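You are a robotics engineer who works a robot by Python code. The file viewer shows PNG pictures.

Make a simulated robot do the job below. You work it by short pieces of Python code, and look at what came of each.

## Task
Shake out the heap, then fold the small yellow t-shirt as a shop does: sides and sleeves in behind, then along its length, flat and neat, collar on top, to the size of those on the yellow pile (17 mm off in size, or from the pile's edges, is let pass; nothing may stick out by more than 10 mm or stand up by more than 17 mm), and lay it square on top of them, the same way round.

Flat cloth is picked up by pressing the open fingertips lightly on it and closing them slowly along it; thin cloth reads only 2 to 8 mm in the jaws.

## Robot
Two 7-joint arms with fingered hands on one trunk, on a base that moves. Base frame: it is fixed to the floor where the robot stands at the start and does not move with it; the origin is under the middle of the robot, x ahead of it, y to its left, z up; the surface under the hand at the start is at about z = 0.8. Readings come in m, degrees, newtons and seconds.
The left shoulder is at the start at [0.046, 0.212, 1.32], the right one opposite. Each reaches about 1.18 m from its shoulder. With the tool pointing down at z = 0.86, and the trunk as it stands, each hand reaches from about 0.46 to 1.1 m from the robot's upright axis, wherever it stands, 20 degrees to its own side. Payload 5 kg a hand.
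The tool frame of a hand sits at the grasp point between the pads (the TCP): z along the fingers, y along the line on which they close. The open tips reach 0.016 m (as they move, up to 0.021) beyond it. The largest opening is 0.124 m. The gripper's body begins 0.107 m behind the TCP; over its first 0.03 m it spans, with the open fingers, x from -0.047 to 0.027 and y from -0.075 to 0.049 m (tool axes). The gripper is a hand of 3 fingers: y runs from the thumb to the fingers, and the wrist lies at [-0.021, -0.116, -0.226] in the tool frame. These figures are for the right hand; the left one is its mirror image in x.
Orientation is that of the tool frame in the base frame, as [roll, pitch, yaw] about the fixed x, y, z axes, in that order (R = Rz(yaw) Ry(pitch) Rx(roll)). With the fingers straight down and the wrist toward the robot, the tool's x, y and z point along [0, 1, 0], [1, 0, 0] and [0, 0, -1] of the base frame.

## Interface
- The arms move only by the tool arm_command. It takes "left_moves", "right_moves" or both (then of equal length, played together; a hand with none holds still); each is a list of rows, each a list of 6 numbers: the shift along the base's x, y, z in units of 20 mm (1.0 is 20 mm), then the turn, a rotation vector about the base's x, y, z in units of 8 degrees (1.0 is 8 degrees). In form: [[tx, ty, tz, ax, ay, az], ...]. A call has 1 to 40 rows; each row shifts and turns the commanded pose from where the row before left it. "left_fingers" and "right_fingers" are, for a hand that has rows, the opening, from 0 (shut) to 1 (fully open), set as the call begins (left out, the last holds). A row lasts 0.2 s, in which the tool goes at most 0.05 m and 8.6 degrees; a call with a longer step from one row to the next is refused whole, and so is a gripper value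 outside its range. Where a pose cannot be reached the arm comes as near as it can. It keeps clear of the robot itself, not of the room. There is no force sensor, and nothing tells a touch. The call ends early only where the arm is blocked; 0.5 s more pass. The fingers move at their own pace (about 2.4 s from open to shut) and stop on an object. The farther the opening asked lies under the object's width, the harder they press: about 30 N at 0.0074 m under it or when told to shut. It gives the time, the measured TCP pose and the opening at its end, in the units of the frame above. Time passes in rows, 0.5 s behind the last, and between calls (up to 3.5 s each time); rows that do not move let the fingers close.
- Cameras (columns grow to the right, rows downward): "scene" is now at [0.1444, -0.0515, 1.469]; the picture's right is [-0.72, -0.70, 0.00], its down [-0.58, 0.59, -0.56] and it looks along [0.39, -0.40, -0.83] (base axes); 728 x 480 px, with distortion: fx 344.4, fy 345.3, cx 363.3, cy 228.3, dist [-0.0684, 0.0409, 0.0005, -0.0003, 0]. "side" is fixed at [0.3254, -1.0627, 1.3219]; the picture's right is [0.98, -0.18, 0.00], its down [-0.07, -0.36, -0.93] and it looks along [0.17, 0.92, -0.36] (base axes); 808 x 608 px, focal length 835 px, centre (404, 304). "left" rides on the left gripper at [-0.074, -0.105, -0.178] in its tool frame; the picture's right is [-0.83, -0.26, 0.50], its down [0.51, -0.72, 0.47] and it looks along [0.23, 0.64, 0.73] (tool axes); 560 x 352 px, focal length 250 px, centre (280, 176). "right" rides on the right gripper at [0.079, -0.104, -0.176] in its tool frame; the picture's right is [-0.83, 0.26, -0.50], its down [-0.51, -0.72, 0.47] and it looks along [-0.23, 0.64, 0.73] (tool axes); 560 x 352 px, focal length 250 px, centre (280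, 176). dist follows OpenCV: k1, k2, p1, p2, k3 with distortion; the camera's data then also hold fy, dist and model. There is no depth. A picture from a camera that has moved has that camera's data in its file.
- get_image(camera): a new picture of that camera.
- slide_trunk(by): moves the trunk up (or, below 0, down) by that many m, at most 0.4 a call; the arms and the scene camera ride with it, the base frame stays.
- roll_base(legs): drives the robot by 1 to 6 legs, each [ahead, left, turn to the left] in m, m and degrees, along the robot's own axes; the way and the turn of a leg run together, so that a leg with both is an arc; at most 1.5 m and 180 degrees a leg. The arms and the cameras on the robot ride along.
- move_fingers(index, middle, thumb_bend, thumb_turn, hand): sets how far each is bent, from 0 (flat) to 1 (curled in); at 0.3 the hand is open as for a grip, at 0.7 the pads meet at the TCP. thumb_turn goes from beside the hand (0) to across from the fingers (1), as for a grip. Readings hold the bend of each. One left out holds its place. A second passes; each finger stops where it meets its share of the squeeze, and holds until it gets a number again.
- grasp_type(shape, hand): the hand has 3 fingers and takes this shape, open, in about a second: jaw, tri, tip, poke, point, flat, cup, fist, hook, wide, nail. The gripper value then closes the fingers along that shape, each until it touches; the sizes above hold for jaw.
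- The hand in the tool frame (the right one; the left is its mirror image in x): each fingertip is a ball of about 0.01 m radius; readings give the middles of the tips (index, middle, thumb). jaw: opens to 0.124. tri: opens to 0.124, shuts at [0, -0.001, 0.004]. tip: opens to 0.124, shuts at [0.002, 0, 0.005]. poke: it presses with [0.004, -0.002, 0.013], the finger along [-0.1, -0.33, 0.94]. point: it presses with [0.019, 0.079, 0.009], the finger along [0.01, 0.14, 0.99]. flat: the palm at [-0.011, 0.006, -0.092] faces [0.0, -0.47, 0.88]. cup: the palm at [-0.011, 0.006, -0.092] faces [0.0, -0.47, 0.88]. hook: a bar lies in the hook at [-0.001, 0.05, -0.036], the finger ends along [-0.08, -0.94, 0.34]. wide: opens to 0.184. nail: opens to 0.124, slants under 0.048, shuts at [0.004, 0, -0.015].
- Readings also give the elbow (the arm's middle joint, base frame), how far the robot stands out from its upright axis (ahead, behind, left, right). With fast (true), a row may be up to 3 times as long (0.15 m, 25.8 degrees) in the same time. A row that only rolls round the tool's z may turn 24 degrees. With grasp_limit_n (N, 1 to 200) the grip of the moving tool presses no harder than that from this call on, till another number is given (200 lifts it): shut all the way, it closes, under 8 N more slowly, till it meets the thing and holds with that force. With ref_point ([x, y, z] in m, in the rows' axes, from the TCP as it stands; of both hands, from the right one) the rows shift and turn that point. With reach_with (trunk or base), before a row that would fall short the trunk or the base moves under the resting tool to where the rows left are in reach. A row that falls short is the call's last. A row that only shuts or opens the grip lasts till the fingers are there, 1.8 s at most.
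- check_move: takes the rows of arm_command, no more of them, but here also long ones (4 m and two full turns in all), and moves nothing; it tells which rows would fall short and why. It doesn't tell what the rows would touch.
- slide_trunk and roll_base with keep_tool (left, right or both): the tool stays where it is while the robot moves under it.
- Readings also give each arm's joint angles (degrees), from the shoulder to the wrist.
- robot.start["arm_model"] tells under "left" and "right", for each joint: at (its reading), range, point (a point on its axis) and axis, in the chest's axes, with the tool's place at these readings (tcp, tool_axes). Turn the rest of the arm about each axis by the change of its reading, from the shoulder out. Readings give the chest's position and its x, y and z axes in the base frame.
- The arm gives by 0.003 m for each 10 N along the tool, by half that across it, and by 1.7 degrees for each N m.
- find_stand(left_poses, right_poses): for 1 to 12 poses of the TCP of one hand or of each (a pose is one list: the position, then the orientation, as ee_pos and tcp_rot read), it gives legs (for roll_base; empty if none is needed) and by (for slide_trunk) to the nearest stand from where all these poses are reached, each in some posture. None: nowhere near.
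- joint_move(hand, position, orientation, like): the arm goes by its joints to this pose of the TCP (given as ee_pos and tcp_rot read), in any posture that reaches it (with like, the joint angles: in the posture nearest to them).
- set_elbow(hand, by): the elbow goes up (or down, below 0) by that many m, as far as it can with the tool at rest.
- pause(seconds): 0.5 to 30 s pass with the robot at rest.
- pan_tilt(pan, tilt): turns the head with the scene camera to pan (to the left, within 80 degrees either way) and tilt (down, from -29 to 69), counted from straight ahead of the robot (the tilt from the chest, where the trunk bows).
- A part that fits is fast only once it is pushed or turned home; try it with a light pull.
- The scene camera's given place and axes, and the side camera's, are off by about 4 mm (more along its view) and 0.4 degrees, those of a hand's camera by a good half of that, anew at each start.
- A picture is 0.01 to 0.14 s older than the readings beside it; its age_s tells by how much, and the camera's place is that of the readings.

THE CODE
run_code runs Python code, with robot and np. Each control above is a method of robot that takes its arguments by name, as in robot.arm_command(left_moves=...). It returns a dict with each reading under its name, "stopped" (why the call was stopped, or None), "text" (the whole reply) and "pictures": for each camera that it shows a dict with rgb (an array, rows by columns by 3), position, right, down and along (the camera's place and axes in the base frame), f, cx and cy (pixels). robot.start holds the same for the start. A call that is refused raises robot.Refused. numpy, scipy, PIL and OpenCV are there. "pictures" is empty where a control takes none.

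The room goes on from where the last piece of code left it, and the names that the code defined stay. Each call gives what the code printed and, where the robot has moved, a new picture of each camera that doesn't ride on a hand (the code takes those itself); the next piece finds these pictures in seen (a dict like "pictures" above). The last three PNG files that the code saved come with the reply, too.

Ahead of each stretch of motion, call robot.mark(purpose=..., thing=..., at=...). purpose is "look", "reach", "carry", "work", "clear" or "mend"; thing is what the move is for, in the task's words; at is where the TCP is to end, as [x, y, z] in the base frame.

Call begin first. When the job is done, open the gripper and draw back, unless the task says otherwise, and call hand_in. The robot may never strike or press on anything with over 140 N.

Request:
begin()

```text
The code runs in /workdir/runs/start0.
time_s: 0.0
left_ee_pos: [0.7229, -0.1012, 1.1386]
left_tcp_rot: [-179.8, -0.1, 90.1]
left_finger_gap: 0.1235
left_shape: jaw
left_bend: [0.3, 0.3, 0.3, 0.97]
left_fingertips: [[-0.0089, 0.0709, 0.0037], [0.0159, 0.0714, 0.0054], [0.0004, -0.0722, 0.0015]]
left_joint angles: [70.2, -1.8, -36.0, 102.1, 7.8, -115.0, 38.8]
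left_elbow: [0.438, 0.1759, 1.046]
right_ee_pos: [0.3939, -0.596, 1.0563]
right_tcp_rot: [179.8, 0.1, 89.7]
right_finger_gap: 0.1235
right_shape: jaw
right_bend: [0.3, 0.3, 0.3, 0.97]
right_fingertips: [[0.0085, 0.0713, 0.0042], [-0.0155, 0.072, 0.0047], [0.0002, -0.0726, 0.0021]]
right_joint angles: [-11.1, 45.8, 57.2, 128.2, 67.6, -87.8, -0.8]
right_elbow: [-0.0921, -0.5759, 1.0399]
trunk travel left (down, up): [-0.506, 0.058]
robot x, y, heading: [-0.0001, 0.0015, 0.2]
stands out: [0.82, 0.26, 0.29, 0.69]
chest position: [0.0273, 0.0, 1.3262]
chest axes: [[0.9476, 0.0, -0.3195], [0.0, 1.0, 0.0], [0.3195, 0.0, 0.9476]]
head pan, tilt: [-45.7, 55.7]
at 0 s; pictures: scene, side
```

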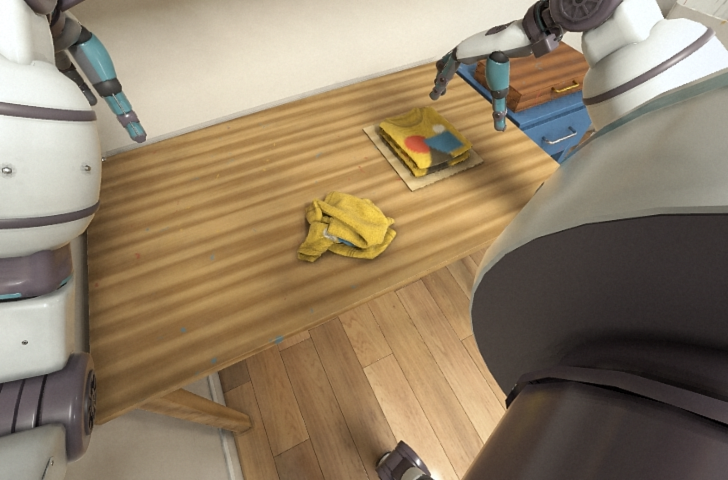

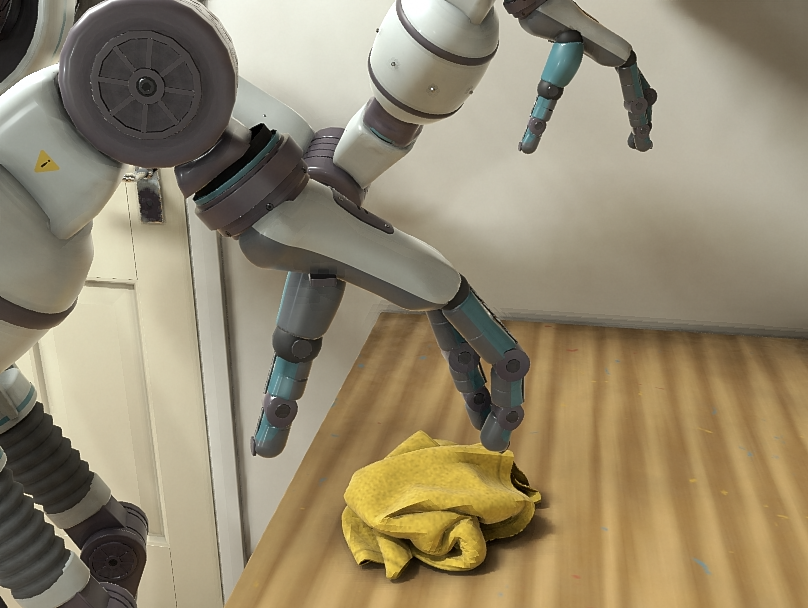

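```python
import os, json
from PIL import Image
print(os.getcwd())
for k,v in robot.start.items():
    if k not in('pictures','text'): print(k, v)
P={}
for c in ['scene','side','left','right']:
    r=robot.get_image(camera=c)
    p=r['pictures'][c]; P[c]=p
    print(c,{k:v for k,v in p.items() if k!='rgb'})
Image.fromarray(P['left']['rgb']).resize((1120,704),Image.LANCZOS).save('l.png')
Image.fromarray(P['right']['rgb']).resize((1120,704),Image.LANCZOS).save('r.png')
Image.fromarray(P['scene']['rgb']).resize((1456,960),Image.LANCZOS).save('s.png')
```

```text
/workdir/runs/start0
stopped None
time_s 0.0
left_ee_pos [0.7229, -0.1012, 1.1386]
left_tcp_rot [-179.8, -0.1, 90.1]
left_finger_gap 0.1235
left_shape jaw
left_bend [0.3, 0.3, 0.3, 0.97]
left_fingertips [[-0.0089, 0.0709, 0.0037], [0.0159, 0.0714, 0.0054], [0.0004, -0.0722, 0.0015]]
left_joint angles [70.2, -1.8, -36.0, 102.1, 7.8, -115.0, 38.8]
left_elbow [0.438, 0.1759, 1.046]
right_ee_pos [0.3939, -0.596, 1.0563]
right_tcp_rot [179.8, 0.1, 89.7]
right_finger_gap 0.1235
right_shape jaw
right_bend [0.3, 0.3, 0.3, 0.97]
right_fingertips [[0.0085, 0.0713, 0.0042], [-0.0155, 0.072, 0.0047], [0.0002, -0.0726, 0.0021]]
right_joint angles [-11.1, 45.8, 57.2, 128.2, 67.6, -87.8, -0.8]
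right_elbow [-0.0921, -0.5759, 1.0399]
trunk travel left (down, up) [-0.506, 0.058]
robot x, y, heading [-0.0001, 0.0015, 0.2]
stands out [0.82, 0.26, 0.29, 0.69]
chest position [0.0273, 0.0, 1.3262]
chest axes [[0.9476, 0.0, -0.3195], [0.0, 1.0, 0.0], [0.3195, 0.0, 0.9476]]
head pan, tilt [-45.7, 55.7]
arm_model {'left': {'at': [70.2, -1.77, -36.04, 102.1, 7.79, -115.02, 38.76], 'range': [[-66.0, 170.0], [-23.0, 147.0], [-147.0, 147.0], [2.0, 144.0], [-164.0, 164.0], [-115.0, 115.0], [-172.0, 172.0]], 'point': [[0.02, 0.1279, 0.0], [0.02, 0.2117, 0.0], [0.155, 0.2073, -0.0486], [0.4791, 0.1758, -0.1344], [0.5217, 0.09, -0.0246], [0.5379, -0.0808, 0.2219], [0.5832, -0.0806, 0.1908]], 'axis': [[0.0, -1.0, 0.0], [0.3388, 0.0, 0.9409], [-0.9404, 0.0309, 0.3386], [-0.2228, -0.8082, -0.5451], [-0.0539, 0.5685, -0.8209], [-0.3527, -0.78, -0.517], [-0.8238, -0.0033, 0.5669]], 'slides': [False, False, False, False, False, False, False], 'tcp': [0.7192, -0.1013, 0.0447], 'tool_axes': [[-0.0029, 1.0, 0.0016], [0.9485, 0.0023, 0.3167], [0.3167, 0.0025, -0.9485]]}, 'right': {'at': [-11.15, 45.83, 57.18, 128.2, 67.6, -87.82, -0.76], 'range': [[-66.0, 170.0], [-23.0, 147.0], [-147.0, 147.0], [2.0, 144.0], [-164.0, 164.0], [-115.0, 115.0], [-172.0, 172.0]], 'point': [[0.02, -0.128, 0.0], [0.02, -0.2117, 0.0], [0.0006, -0.3147, -0.0981], [-0.0212, -0.5759, -0.3096], [0.0732, -0.6115, -0.2043], [0.2512, -0.6165, 0.0375], [0.2967, -0.6167, 0.0066]], 'axis': [[0.0, -1.0, 0.0], [-0.9811, 0.0, 0.1933], [-0.1347, -0.7172, -0.6837], [-0.7493, -0.3777, 0.5439], [0.5928, -0.0166, 0.8052], [-0.0127, -0.9999, -0.0113], [0.8272, -0.0042, -0.5619]], 'slides': [False, False, False, False, False, False, False], 'tcp': [0.4336, -0.596, -0.1387], 'tool_axes': [[0.0053, 1.0, 0.0004], [0.9466, -0.0051, 0.3225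], [0.3225, -0.0014, -0.9466]]}}
scene {'position': array([ 0.1444, -0.0515,  1.469 ]), 'right': array([-0.7156, -0.6986,  0.    ]), 'down': array([-0.5771,  0.5911, -0.5635]), 'along': array([ 0.3936, -0.4032, -0.8261]), 'f': 344.4, 'cx': 363.3, 'cy': 228.3, 'fy': 345.3, 'dist': array([-0.0684,  0.0409,  0.0005, -0.0003,  0.    ]), 'model': 'radial', 'age_s': 0.033}
side {'position': array([ 0.3254, -1.0627,  1.3219]), 'right': array([ 0.9839, -0.1789,  0.    ]), 'down': array([-0.0653, -0.3589, -0.9311]), 'along': array([ 0.1666,  0.9161, -0.3647]), 'f': 835.2, 'cx': 404.0, 'cy': 304.0, 'age_s': 0.024}
left {'position': array([ 0.6198, -0.1759,  1.3176]), 'right': array([-0.2605, -0.8275, -0.4974]), 'down': array([-0.7239,  0.5083, -0.4665]), 'along': array([ 0.6389,  0.2386, -0.7314]), 'f': 250.3, 'cx': 280.0, 'cy': 176.0, 'age_s': 0.018}
right {'position': array([ 0.2891, -0.5164,  1.2306]), 'right': array([ 0.2586, -0.8281,  0.4974]), 'down': array([-0.7218, -0.5078, -0.4702]), 'along': array([ 0.642 , -0.2374, -0.7291]), 'f': 250.3, 'cx': 280.0, 'cy': 176.0, 'age_s': 0.016}
at 0 s; pictures: l.png, r.png, s.png
```

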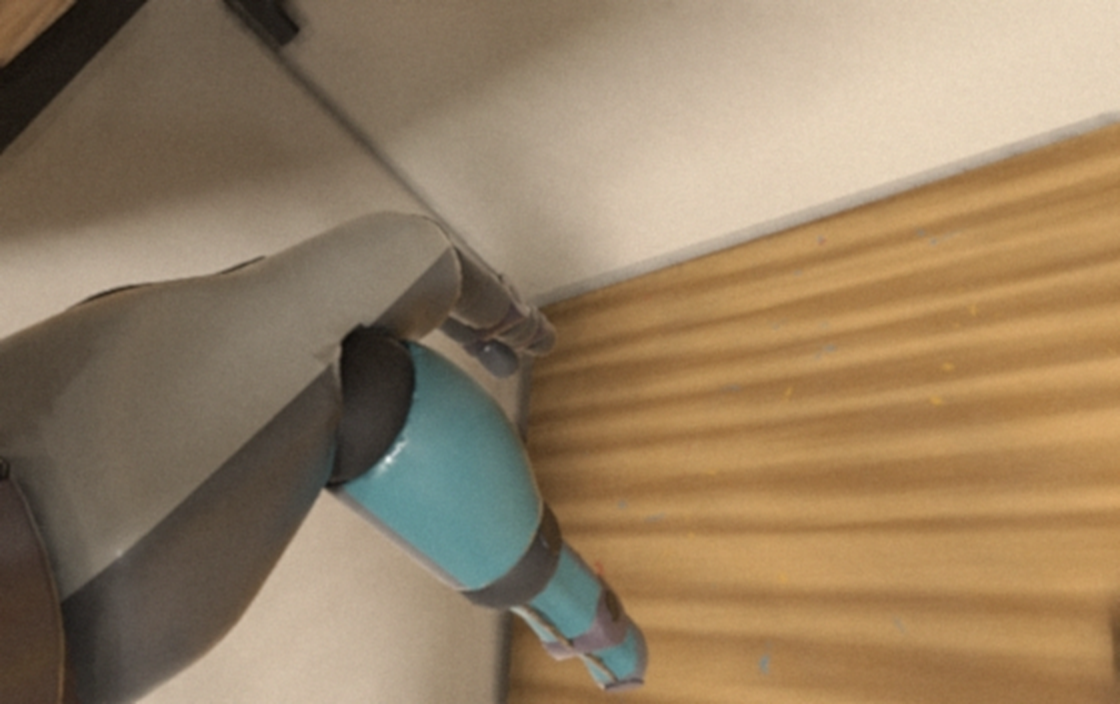

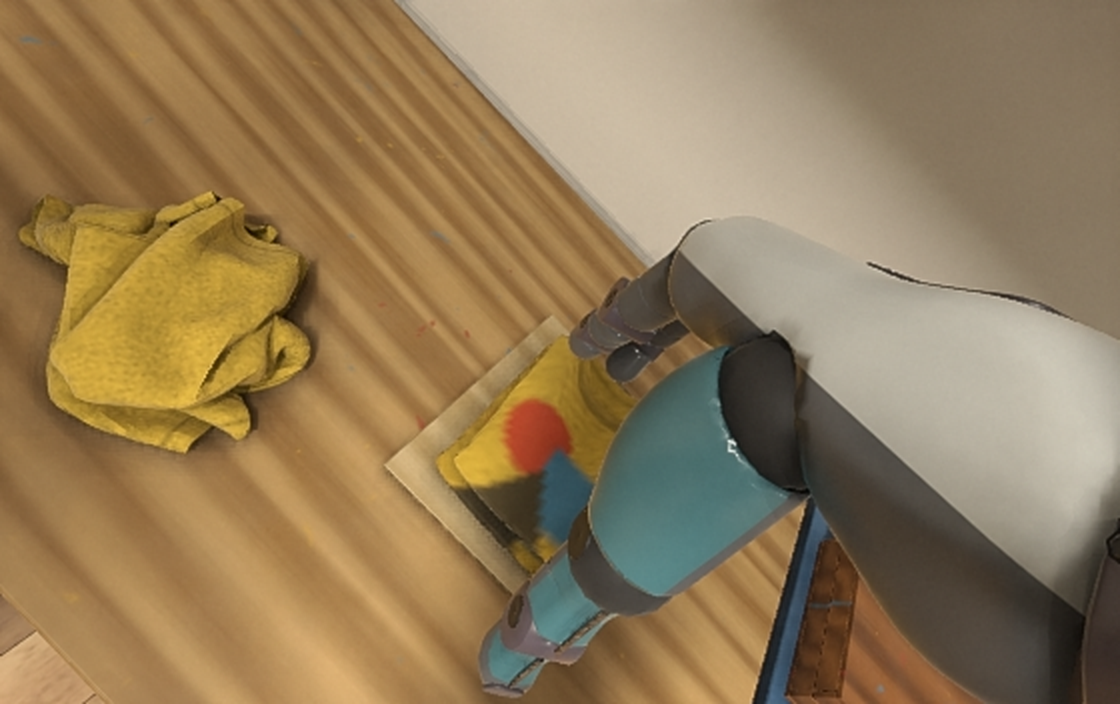

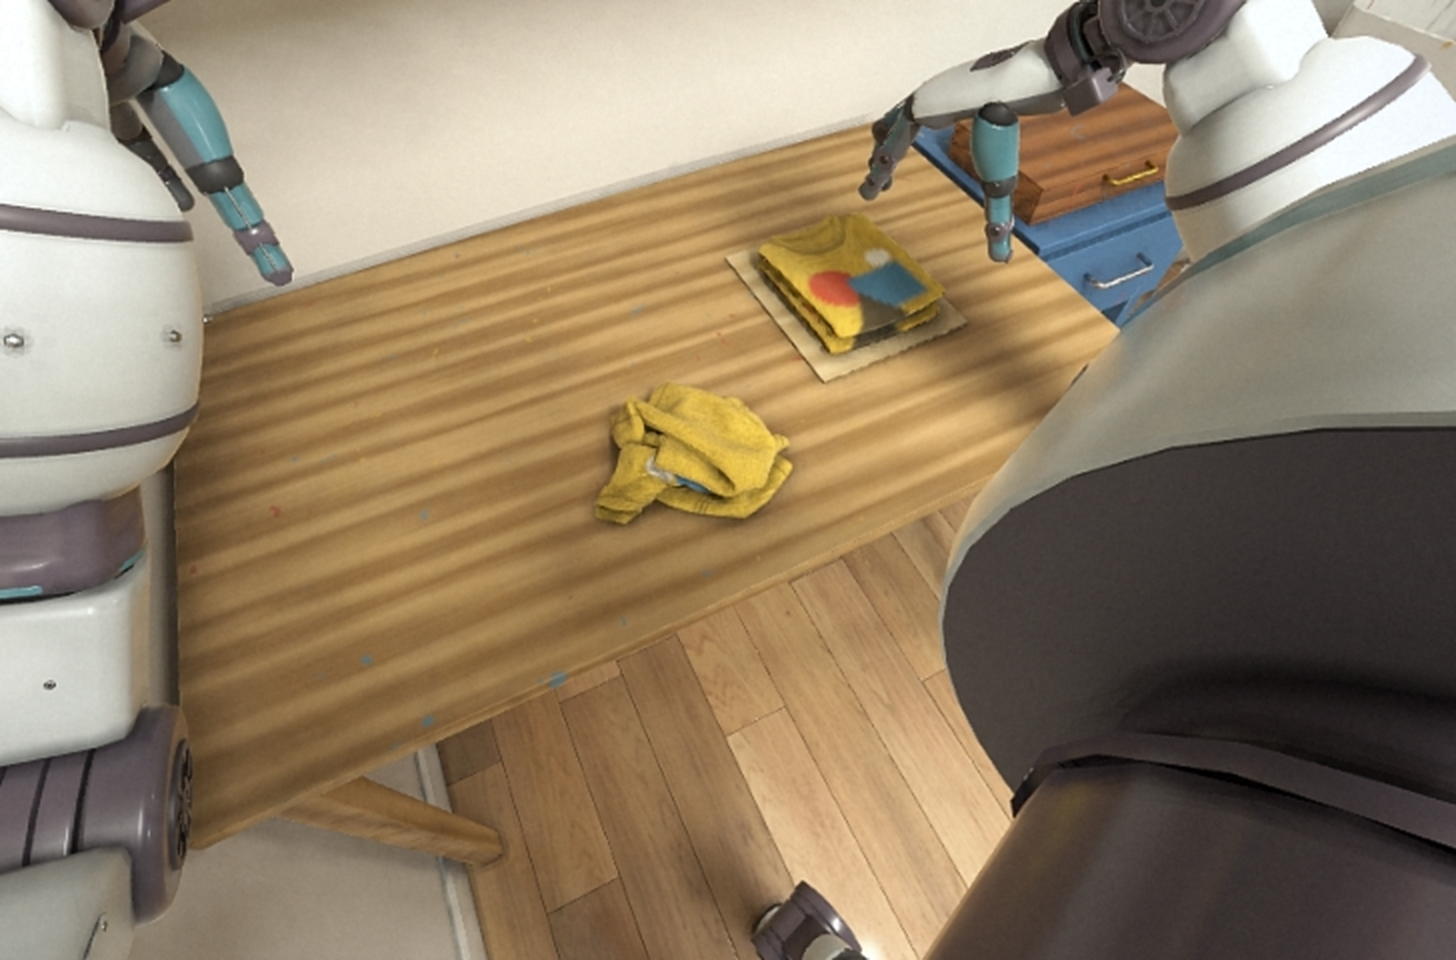

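```python
import cv2
from scipy.spatial.transform import Rotation as Rot
from PIL import ImageDraw
def proj(p,X):
    X=np.asarray(X,float); d=X-np.asarray(p['position'])
    x=d@np.asarray(p['right']); y=d@np.asarray(p['down']); z=d@np.asarray(p['along'])
    z=np.where(z<1e-3,1e-3,z)
    x=x/z;y=y/z
    if 'dist' in p:
        k1,k2,p1,p2,k3=p['dist']; r2=x*x+y*y
        s=1+k1*r2+k2*r2**2+k3*r2**3
        x,y=x*s+2*p1*x*y+p2*(r2+2*x*x), y*s+p1*(r2+2*y*y)+2*p2*x*y
    return np.stack([p['f']*x+p['cx'],p.get('fy',p['f'])*y+p['cy']],-1)
def ray(p,u,v):
    x=(u-p['cx'])/p['f']; y=(v-p['cy'])/p.get('fy',p['f'])
    if 'dist' in p:
        K=np.array([[p['f'],0,p['cx']],[0,p['fy'],p['cy']],[0,0,1]])
        x,y=cv2.undistortPoints(np.array([[[u,v]]],float),K,np.array(p['dist']))[0,0]
    d=x*np.asarray(p['right'])+y*np.asarray(p['down'])+np.asarray(p['along'])
    return d/np.linalg.norm(d)
def onz(p,u,v,z=0.8):
    d=ray(p,u,v); o=np.asarray(p['position']); return o+d*(z-o[2])/d[2]
def tri(*obs):
    A=np.zeros((3,3));b=np.zeros(3)
    for p,u,v in obs:
        d=ray(p,u,v);M=np.eye(3)-np.outer(d,d);A+=M;b+=M@np.asarray(p['position'])
    X=np.linalg.solve(A,b)
    return X,[np.round(proj(p,X)-[u,v],1) for p,u,v in obs]
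def top(p,x0,x1,y0,y1,z=0.8,res=0.001,grid=0.05):
    # up = +x, left = +y
    xs=np.arange(x1,x0,-res); ys=np.arange(y1,y0,-res)
    Y,X=np.meshgrid(ys,xs)
    uv=proj(p,np.stack([X,Y,np.full_like(X,z)],-1)).astype(np.float32)
    im=cv2.remap(np.ascontiguousarray(p['rgb']),uv[...,0],uv[...,1],cv2.INTER_CUBIC)
    I=Image.fromarray(im); D=ImageDraw.Draw(I,'RGBA')
    if grid:
        for x in np.arange(np.ceil(x0/grid)*grid,x1,grid):
            r=(x1-x)/res; D.line([(0,r),(I.width,r)],fill=(0,0,255,60)); D.text((2,r),'%.2f'%x,fill=(0,0,255,255))
        for y in np.arange(np.ceil(y0/grid)*grid,y1,grid):
            c=(y1-y)/res; D.line([(c,0),(c,I.height)],fill=(0,0,255,60)); D.text((c+2,2),'%.2f'%y,fill=(0,0,255,255))
    return I
def crop(p,u0,v0,u1,v1,s=4):
    return Image.fromarray(p['rgb'][v0:v1,u0:u1]).resize(((u1-u0)*s,(v1-v0)*s),Image.LANCZOS)
top(P['scene'],0.1,1.1,-1.1,0.4,res=0.00125,grid=0.1).save('t1.png')
top(P['right'],0.1,1.1,-1.1,0.4,res=0.00125,grid=0.1).save('t2.png')
top(P['side'],0.1,1.1,-1.1,0.4,res=0.00125,grid=0.1).save('t3.png')
```

```text
at 0 s; pictures: t1.png, t2.png, t3.png
```

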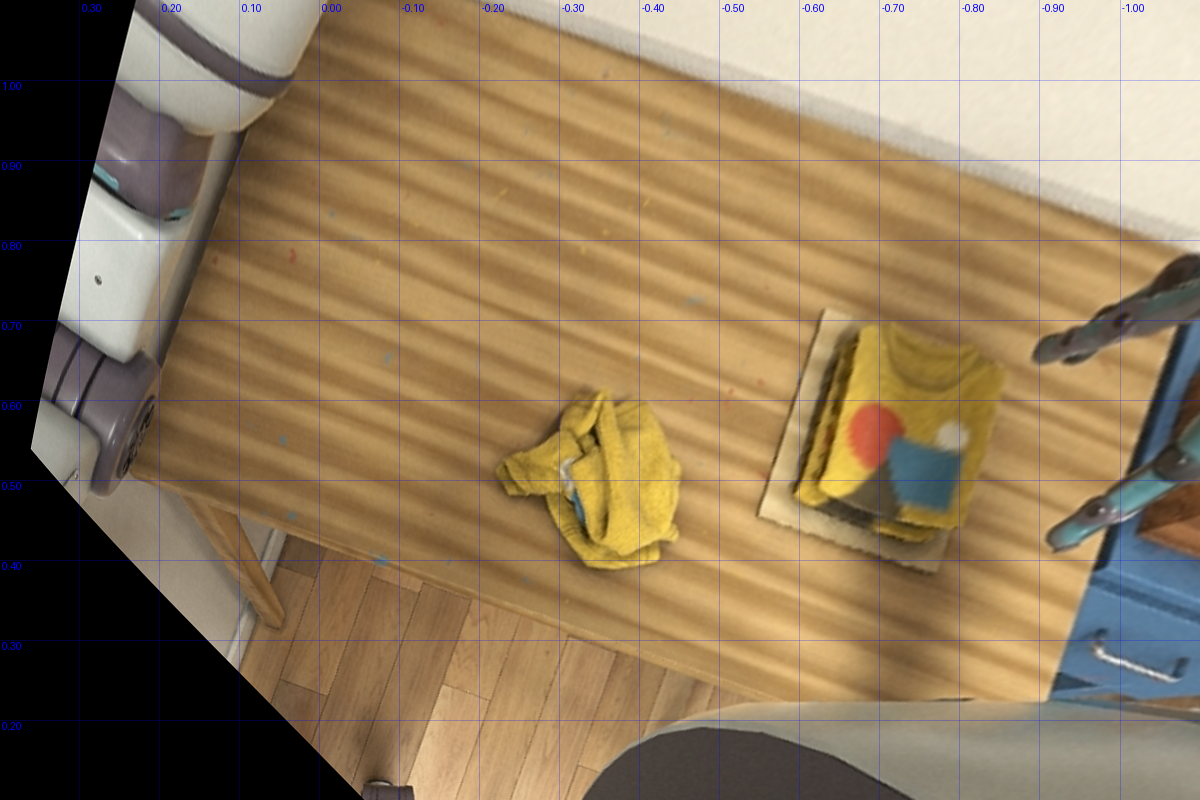

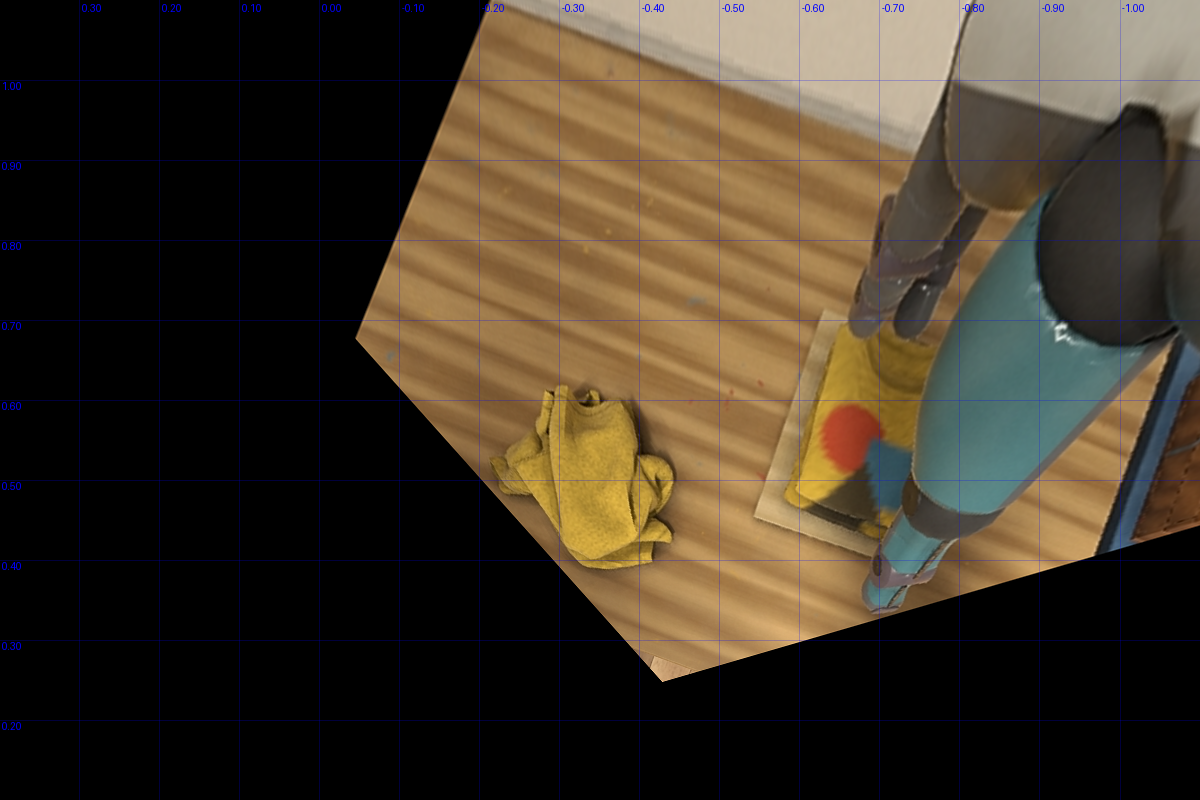

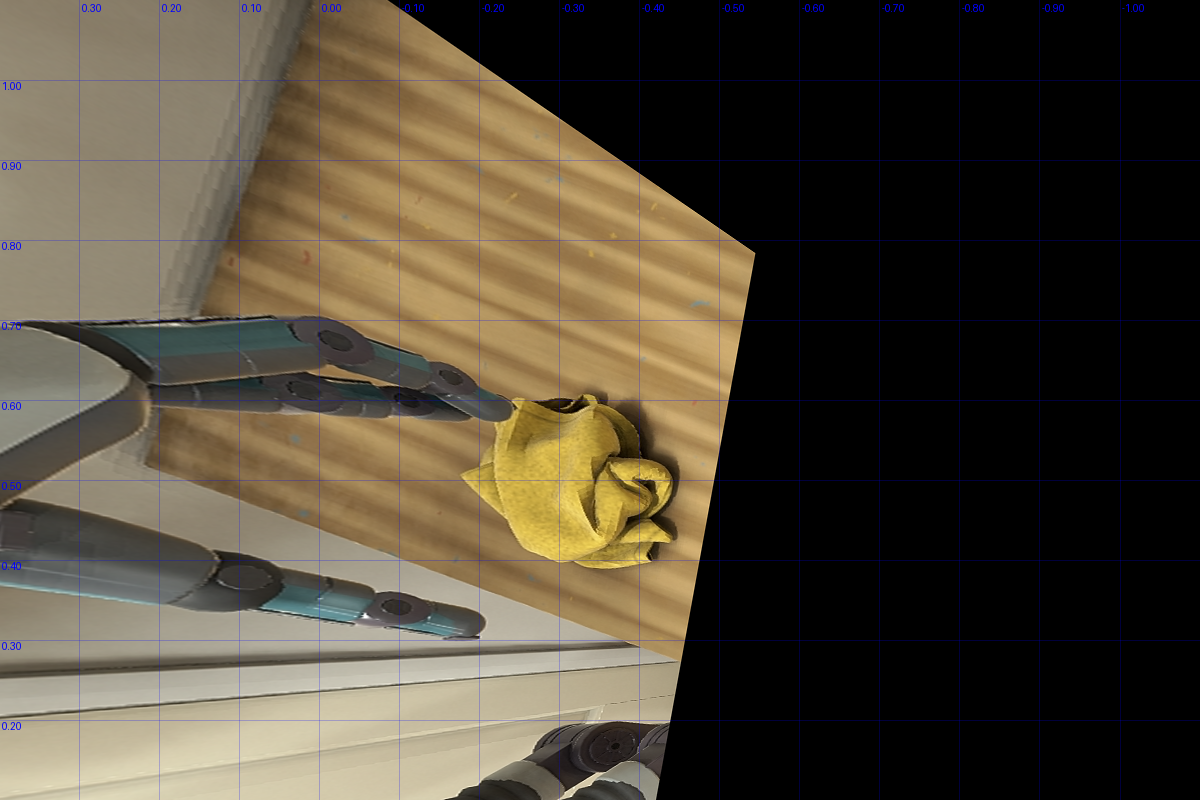

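```python
crop(P['scene'],285,180,410,275,9).save('a.png')
crop(P['side'],325,415,560,595,5).save('b.png')
crop(P['right'],0,85,170,235,7).save('c.png')
```

```text
at 0 s; pictures: a.png, b.png, c.png
```

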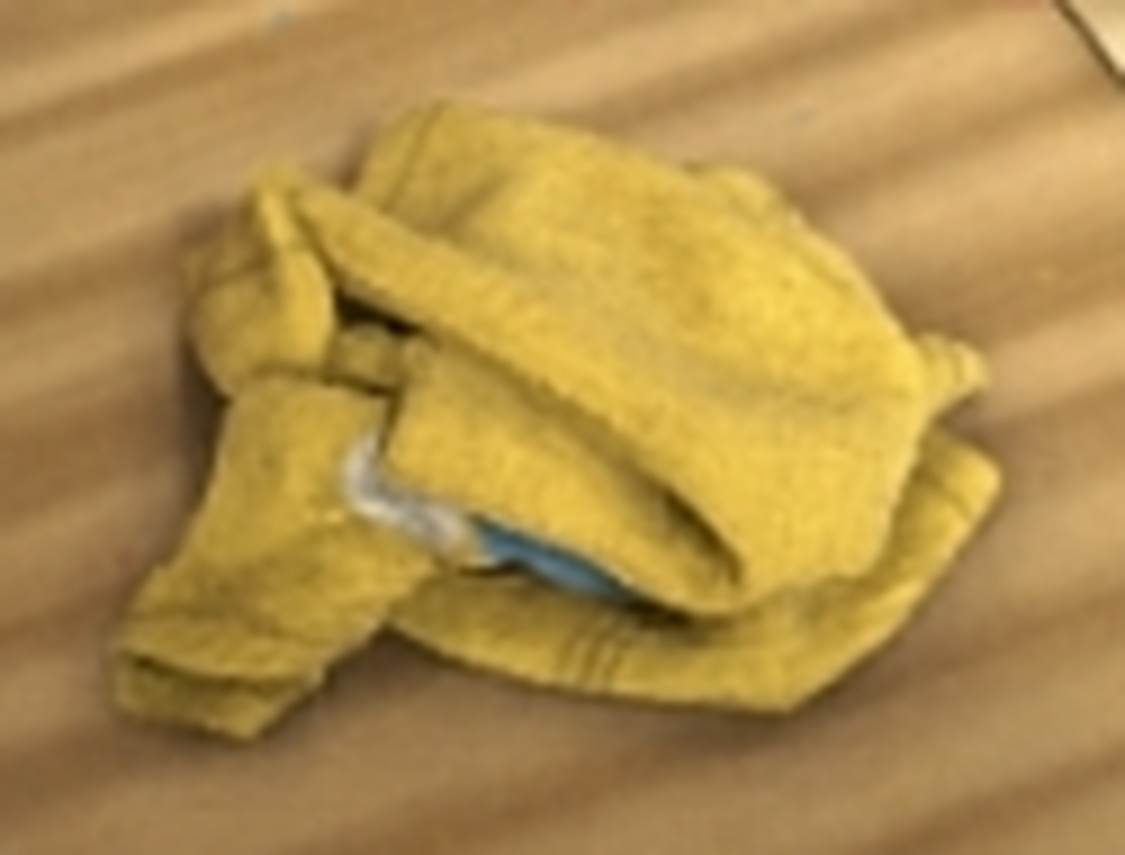

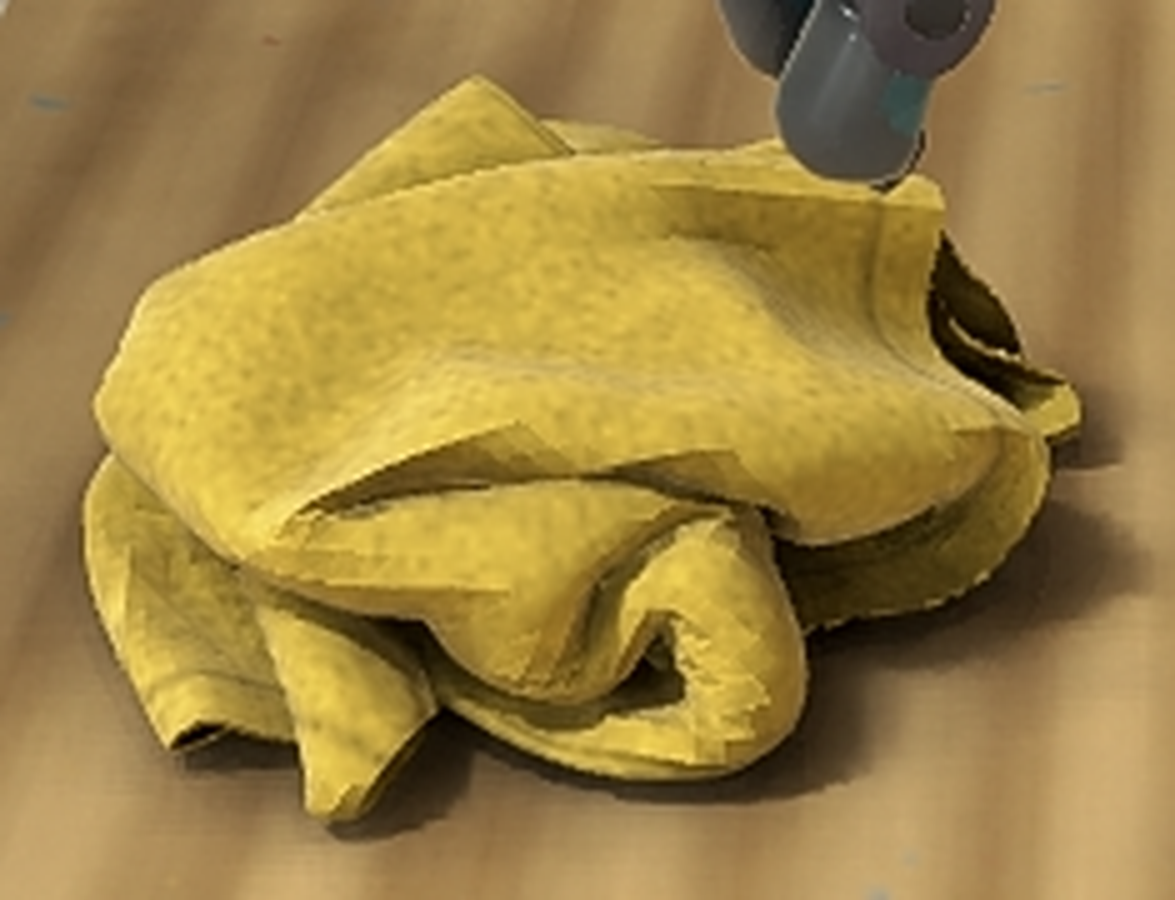

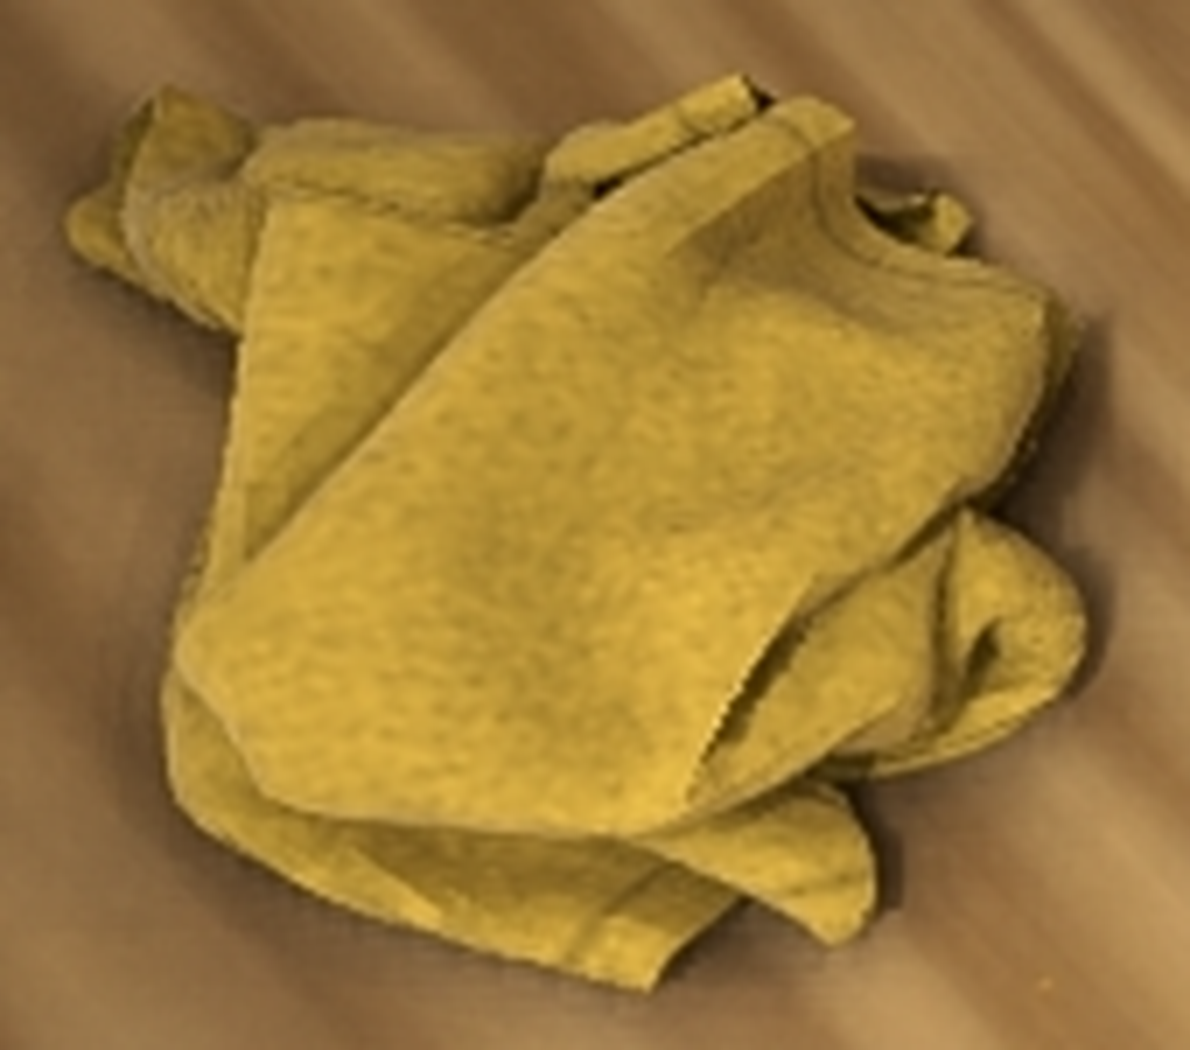

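```python
crop(P['scene'],355,95,495,200,8).save('a.png')
crop(P['right'],185,150,335,305,7).save('b.png')
```

```text
at 0 s; pictures: a.png, b.png
```

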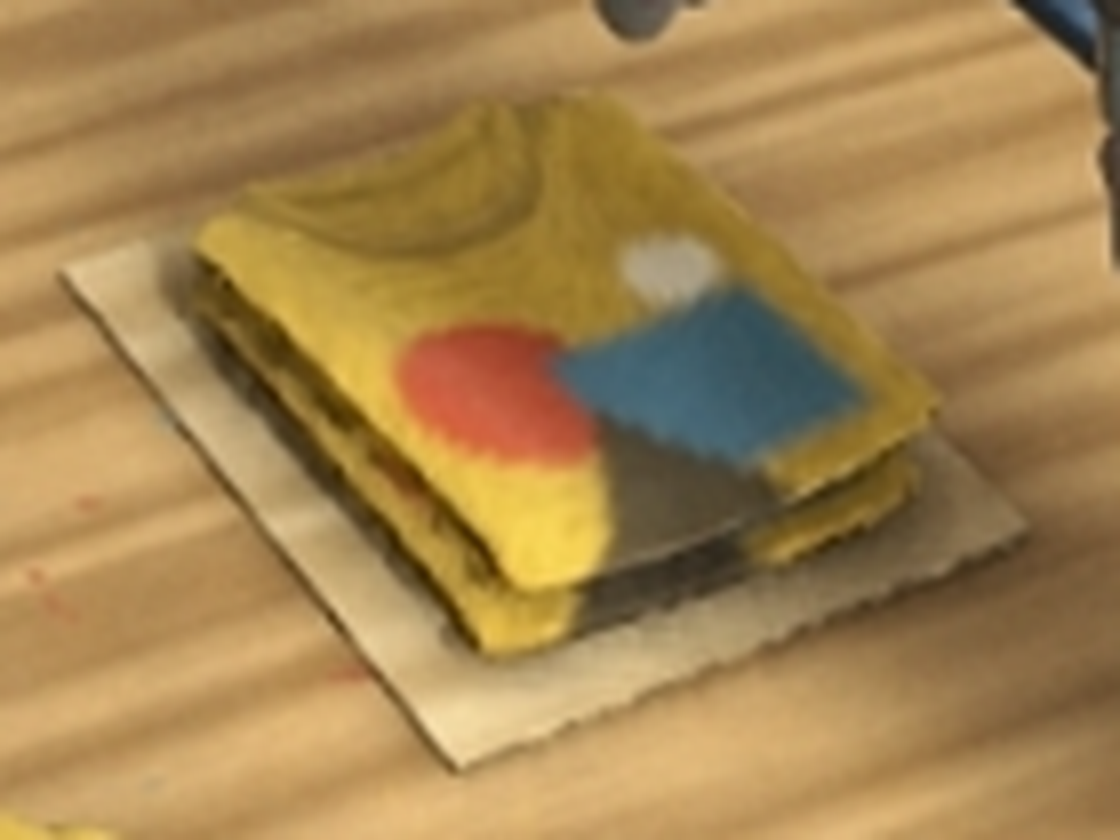

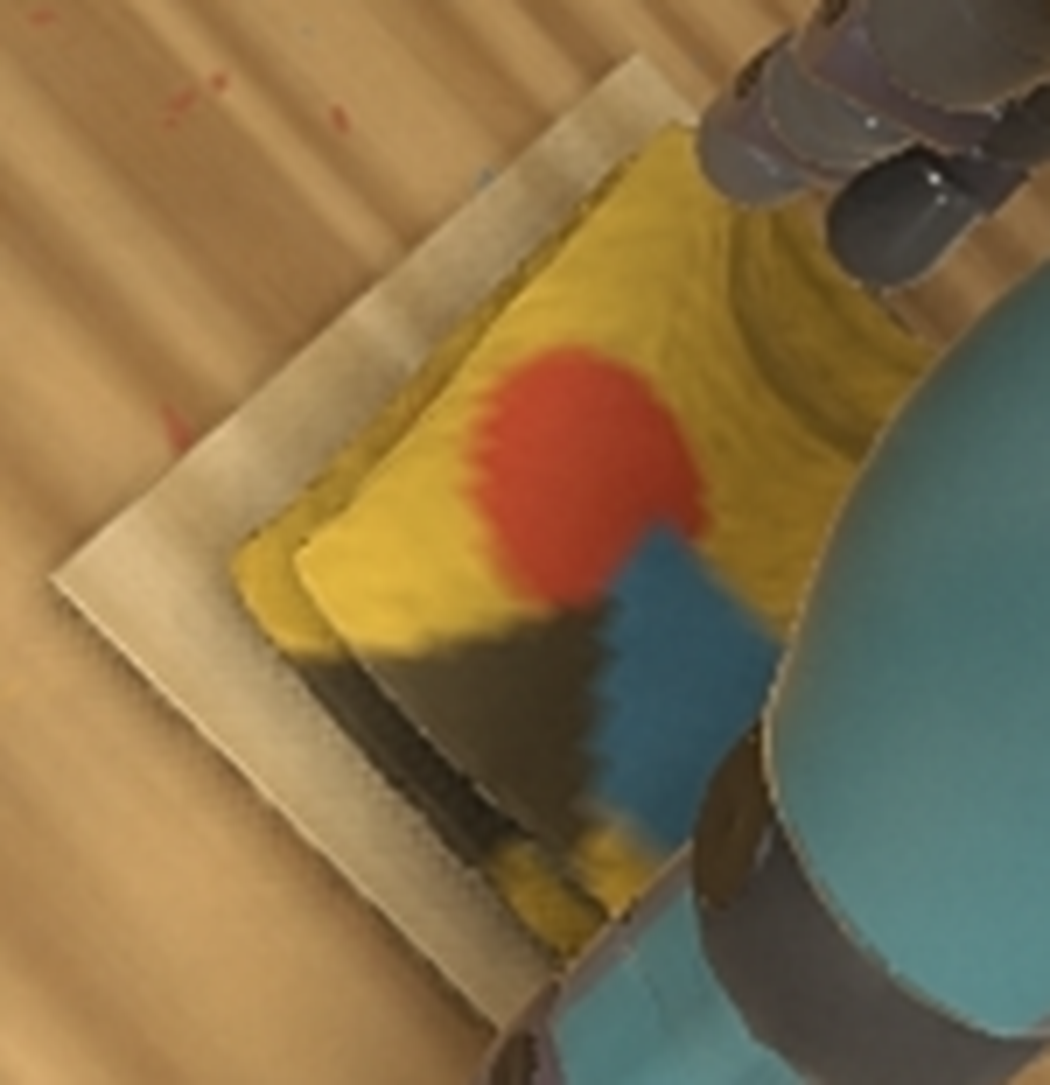

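```python
def cp(p,u0,v0,s):
    return lambda U,V:(p,u0+(U+.5)/s-.5,v0+(V+.5)/s-.5)
S=cp(P['scene'],355,95,8); R=cp(P['right'],185,150,7)
np.set_printoptions(precision=4,suppress=True,linewidth=160)
for n,a,b in [('board FL',(60,272),(638,53)),('board NL',(457,770),(50,578)),('blue corner',(552,362),(662,517)),('top NL',(520,585),(297,555)),('low NL',(490,655),(232,570)),('red spot',(85,503),(340,118)),('top FL',(195,243),(672,125)),('blue low',(745,465),(590,805))]:
    print(n,*tri(S(*a),R(*b)))
for n,a in [('FL',(60,272)),('NL',(457,770)),('NR',(1030,530))]:
    print(n,onz(*S(*a),z=0.802))
for z in (0.83,0.84):
  for n,a in [('FL',(195,243)),('NL',(520,588)),('NR',(940,410)),('FR',(600,90))]:
    print(z,n,onz(*S(*a),z=z))
S=cp(P['scene'],285,180,9); D=cp(P['side'],325,415,5); R=cp(P['right'],0,85,7)
print('hem apex',*tri(S(285,178),D(920,185),R(815,105)))
print('hem other',*tri(S(440,103),D(1030,430),R(1045,300)))
print('cuff',*tri(S(1000,475),D(175,748),R(650,988)))
print('corner',*tri(S(985,375),D(325,820),R(838,943)))
print('sleeve top',*tri(S(125,650),D(475,78),R(165,90)))
```

```text
board FL [ 0.7141 -0.63    0.7995] [array([0. , 0.1]), array([ 0., -0.])]
board NL [ 0.4521 -0.5412  0.8072] [array([0., 0.]), array([-0., -0.])]
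blue corner [ 0.5243 -0.6707  0.8481] [array([ 0., -0.]), array([-0.,  0.])]
top NL [ 0.4694 -0.5865  0.8438] [array([0.1, 0. ]), array([ 0. , -0.1])]
low NL [ 0.4704 -0.5781  0.8175] [array([0.1, 0.1]), array([ 0. , -0.1])]
red spot [ 0.6236 -0.5503  0.7987] [array([0.1, 0.2]), array([ 0.2, -0.3])]
top FL [ 0.6557 -0.6382  0.8405] [array([0.1, 0.2]), array([ 0.2, -0.2])]
blue low [ 0.4464 -0.6742  0.8498] [array([0.5, 0.4]), array([ 0.3, -1. ])]
FL [ 0.7122 -0.6279  0.802 ]
NL [ 0.4546 -0.5451  0.802 ]
NR [ 0.3829 -0.7664  0.802 ]
0.83 FL [ 0.665  -0.6486  0.83  ]
0.83 NL [ 0.4759 -0.5974  0.83  ]
0.83 NR [ 0.4264 -0.7635  0.83  ]
0.83 FR [ 0.6169 -0.8207  0.83  ]
0.84 FL [ 0.6569 -0.6392  0.84  ]
0.84 NL [ 0.4707 -0.5888  0.84  ]
0.84 NR [ 0.422  -0.7524  0.84  ]
0.84 FR [ 0.6095 -0.8086  0.84  ]
hem apex [ 0.5701 -0.3311  0.8576] [array([-0.8, -0.2]), array([-0.4, -1.8]), array([0.8, 1.9])]
hem other [ 0.5756 -0.388   0.8331] [array([-0.6,  0.2]), array([-1.5, -0.7]), array([1.3, 0.5])]
cuff [ 0.3987 -0.4182  0.8051] [array([-0.3,  0.6]), array([-1.2, -1.4]), array([2.2, 0.1])]
corner [ 0.4235 -0.4405  0.8025] [array([-0.4,  0.6]), array([-1.5, -1.3]), array([ 2.1, -0. ])]
sleeve top [ 0.5049 -0.2264  0.8284] [array([ 1.9, -0.4]), array([7.5, 0.1]), array([-8.2,  0. ])]
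at 0 s; pictures: none, as the robot has not moved
```

```python
sc=P['scene']; sd=P['side']
# table edges
fe=[onz(sd,u,v) for u,v in[(380,312),(300,462),(226,606)]]
print(np.array(fe))
be=[onz(sc,u,v) for u,v in[(104,160),(250,115),(430,65)]]; print(np.array(be))
d=be[2]-be[0]; print(np.degrees(np.arctan2(d[1],d[0]))+90)
d=fe[2]-fe[0]; print(np.degrees(np.arctan2(d[1],d[0]))+90)
TH=np.radians(-19.0)
Rt=Rot.from_euler('z',TH).as_matrix()
toT=lambda X:np.asarray(X,float)@Rt
toB=lambda X:np.asarray(X,float)@Rt.T
print('front',toT(fe)); print('back',toT(be))
print('baseboard',toT([onz(sc,u,v,0) for u,v in[(220,378),(244,476)]]))
print('left edge',toT([onz(sc,u,v) for u,v in[(88,250),(90,360)]]),toT([onz(sd,u,v) for u,v in[(385,311),(800,337)]]))
print('right edge',toT([onz(sc,u,v) for u,v in[(559,165),(459,74)]]))
print('wheel',toT(onz(sc,400,460,0.1)))
print('door handle',toT(sd['position']),toT(ray(sd,150,195)))
r=robot.check_move(left_moves=[[0,-5,-10,0,0,0]])
print(r)
print(robot.find_stand(left_poses=[[0.55,-0.2,0.81,180,0,71]],right_poses=[[0.42,-0.42,0.81,180,0,71]])['text'])
```

```text
[[ 0.5178  0.2194  0.8   ]
 [ 0.356  -0.2227  0.8   ]
 [ 0.2758 -0.4492  0.8   ]]
[[ 1.1455 -0.0357  0.8   ]
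 [ 1.0077 -0.4359  0.8   ]
 [ 0.7832 -1.0456  0.8   ]]
-19.733341333875345
-19.897348729661303
front [[ 0.4181  0.376   0.8   ]
 [ 0.4091 -0.0947  0.8   ]
 [ 0.407  -0.335   0.8   ]]
back [[ 1.0947  0.3392  0.8   ]
 [ 1.0947 -0.0841  0.8   ]
 [ 1.081  -0.7336  0.8   ]]
baseboard [[0.6559 0.3943 0.    ]
 [0.2948 0.3983 0.    ]]
left edge [[0.7933 0.3898 0.8   ]
 [0.5244 0.3954 0.8   ]] [[0.4256 0.3817 0.8   ]
 [1.0828 0.3723 0.8   ]]
right edge [[ 0.5071 -0.7825  0.8   ]
 [ 0.9892 -0.7934  0.8   ]]
wheel [ 0.0943 -0.11    0.1   ]
door handle [ 0.6537 -0.8989  1.3219] [-0.4258  0.8748 -0.2309]
{'stopped': None, 'text': 'every row is in reach\nleft fingertips at the last pose, as now bent (base frame): [[0.794, -0.21, 0.934], [0.794, -0.185, 0.934], [0.651, -0.201, 0.937]]', 'every row is in reach': '', 'left fingertips at the last pose, as now bent (base frame)': [[0.794, -0.21, 0.934], [0.794, -0.185, 0.934], [0.651, -0.201, 0.937]], 'pictures': {}}
legs: []
by: 0.0
at 0 s; pictures: scene, side
```

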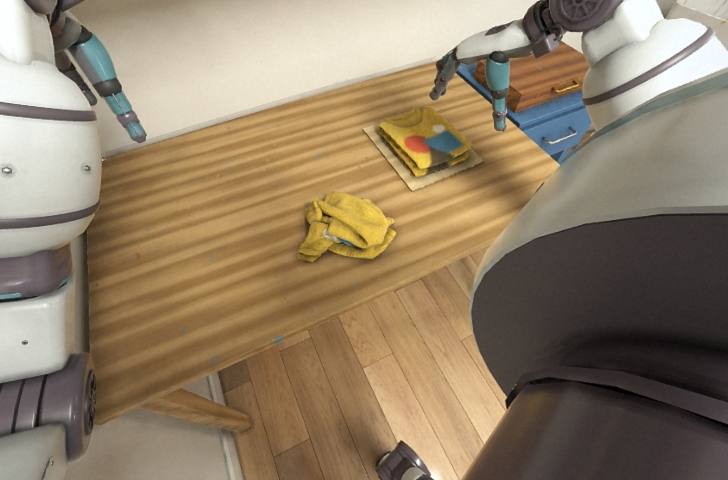

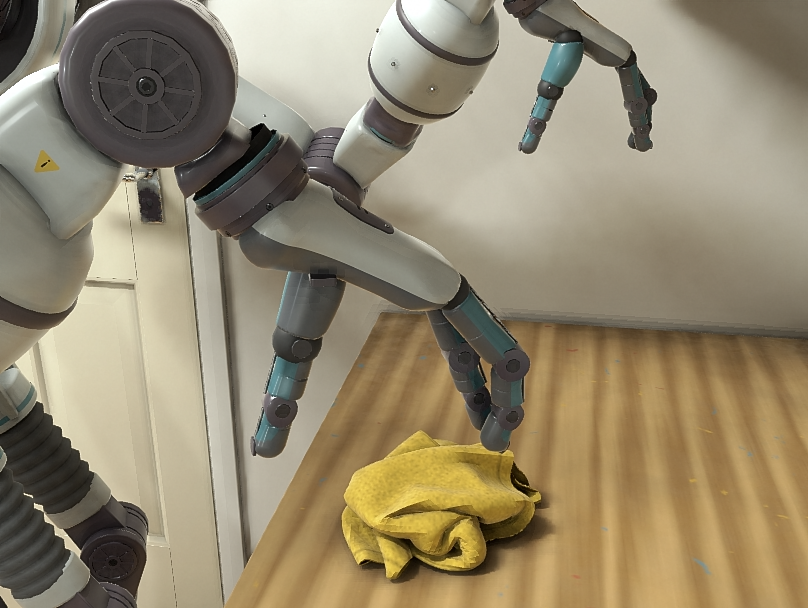

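```python
TH=np.radians(-19.8)
Rt=Rot.from_euler('z',TH).as_matrix()
ST={}
def upd(r):
    for k,v in r.items():
        if k not in('text','pictures'): ST[k]=v
    return r
upd(robot.start)
def poseT(h):
    return toT(ST[h+'_ee_pos']), Rt.T@Rot.from_euler('xyz',ST[h+'_tcp_rot'],degrees=True).as_matrix()
def show():
    print('t',ST['time_s'],'stopped',ST.get('stopped'),'base',ST['robot x, y, heading'],'chest',toT(ST['chest position']))
    for h in('left','right'):
        p,R=poseT(h)
        print(h,'p',p,'y',R[:,1].round(2),'z',R[:,2].round(2),'gap',ST[h+'_finger_gap'],'elbow',toT(ST[h+'_elbow']).round(3),'q',ST[h+'_joint angles'])
def camT(p):
    q=dict(p)
    for k in('position','right','down','along'): q[k]=toT(p[k])
    return q
def snap(*cs):
    for c in cs or ('scene','side','left','right'):
        r=robot.get_image(camera=c); C[c]=camT(r['pictures'][c])
C={}
P0={k:camT(v) for k,v in P.items()}
d=toB([-0.02,-0.17,0]); leg=Rot.from_euler('z',9.8,degrees=True).apply(d)*1.005
print(leg)
robot.mark(purpose='reach',thing='yellow t-shirt heap',at=[0.5,-0.34,0.95])
r=upd(robot.roll_base(legs=[[float(leg[0]),float(leg[1]),-20.0]],keep_tool='both')); show()
r=upd(robot.pan_tilt(pan=0,tilt=52)); print(r['text'])
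```

```text
[-0.0495 -0.1648  0.    ]
t 7.0 stopped None base [-0.0791, -0.1541, -19.8] chest [ 0.0066 -0.1698  1.3261]
left p [0.7133 0.1525 1.139 ] y [ 0.94  0.34 -0.  ] z [-0. -0. -1.] gap 0.1235 elbow [0.333 0.285 1.043] q [61.8, 31.5, -13.8, 111.0, 22.7, -112.6, 35.4]
right p [ 0.5735 -0.4251  1.0565] y [0.94 0.33 0.  ] z [ 0.  0. -1.] gap 0.1238 elbow [ 0.191 -0.765  1.083] q [46.9, 54.7, -20.6, 129.4, 54.3, -85.2, 26.8]
time_s: 8.5
left_ee_pos: [0.7229, -0.0983, 1.1389]
left_tcp_rot: [-179.9, 0.0, 90.1]
left_finger_gap: 0.1235
left_shape: jaw
left_bend: [0.3, 0.3, 0.3, 0.97]
left_fingertips: [[-0.0089, 0.0709, 0.0037], [0.0159, 0.0714, 0.0054], [0.0004, -0.0722, 0.0015]]
left_joint angles: [61.8, 31.5, -13.8, 111.0, 22.6, -112.6, 35.4]
left_elbow: [0.4098, 0.155, 1.0429]
right_ee_pos: [0.3956, -0.5945, 1.0564]
right_tcp_rot: [179.9, -0.1, 89.6]
right_finger_gap: 0.1238
right_shape: jaw
right_bend: [0.3, 0.3, 0.3, 0.97]
right_fingertips: [[0.0085, 0.0713, 0.0042], [-0.0155, 0.072, 0.0047], [0.0002, -0.0726, 0.0021]]
right_joint angles: [46.9, 54.7, -20.6, 129.4, 54.3, -85.2, 26.8]
right_elbow: [-0.0791, -0.7849, 1.0838]
trunk travel left (down, up): [-0.506, 0.058]
robot x, y, heading: [-0.0791, -0.1542, -19.8]
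stands out: [0.82, 0.26, 0.54, 0.69]
chest position: [-0.0512, -0.1622, 1.3261]
chest axes: [[0.8916, -0.3209, -0.3194], [0.3386, 0.9409, 0.0], [0.3006, -0.1082, 0.9476]]
head pan, tilt: [0.0, 52.0]
at 9 s; pictures: scene, side
```

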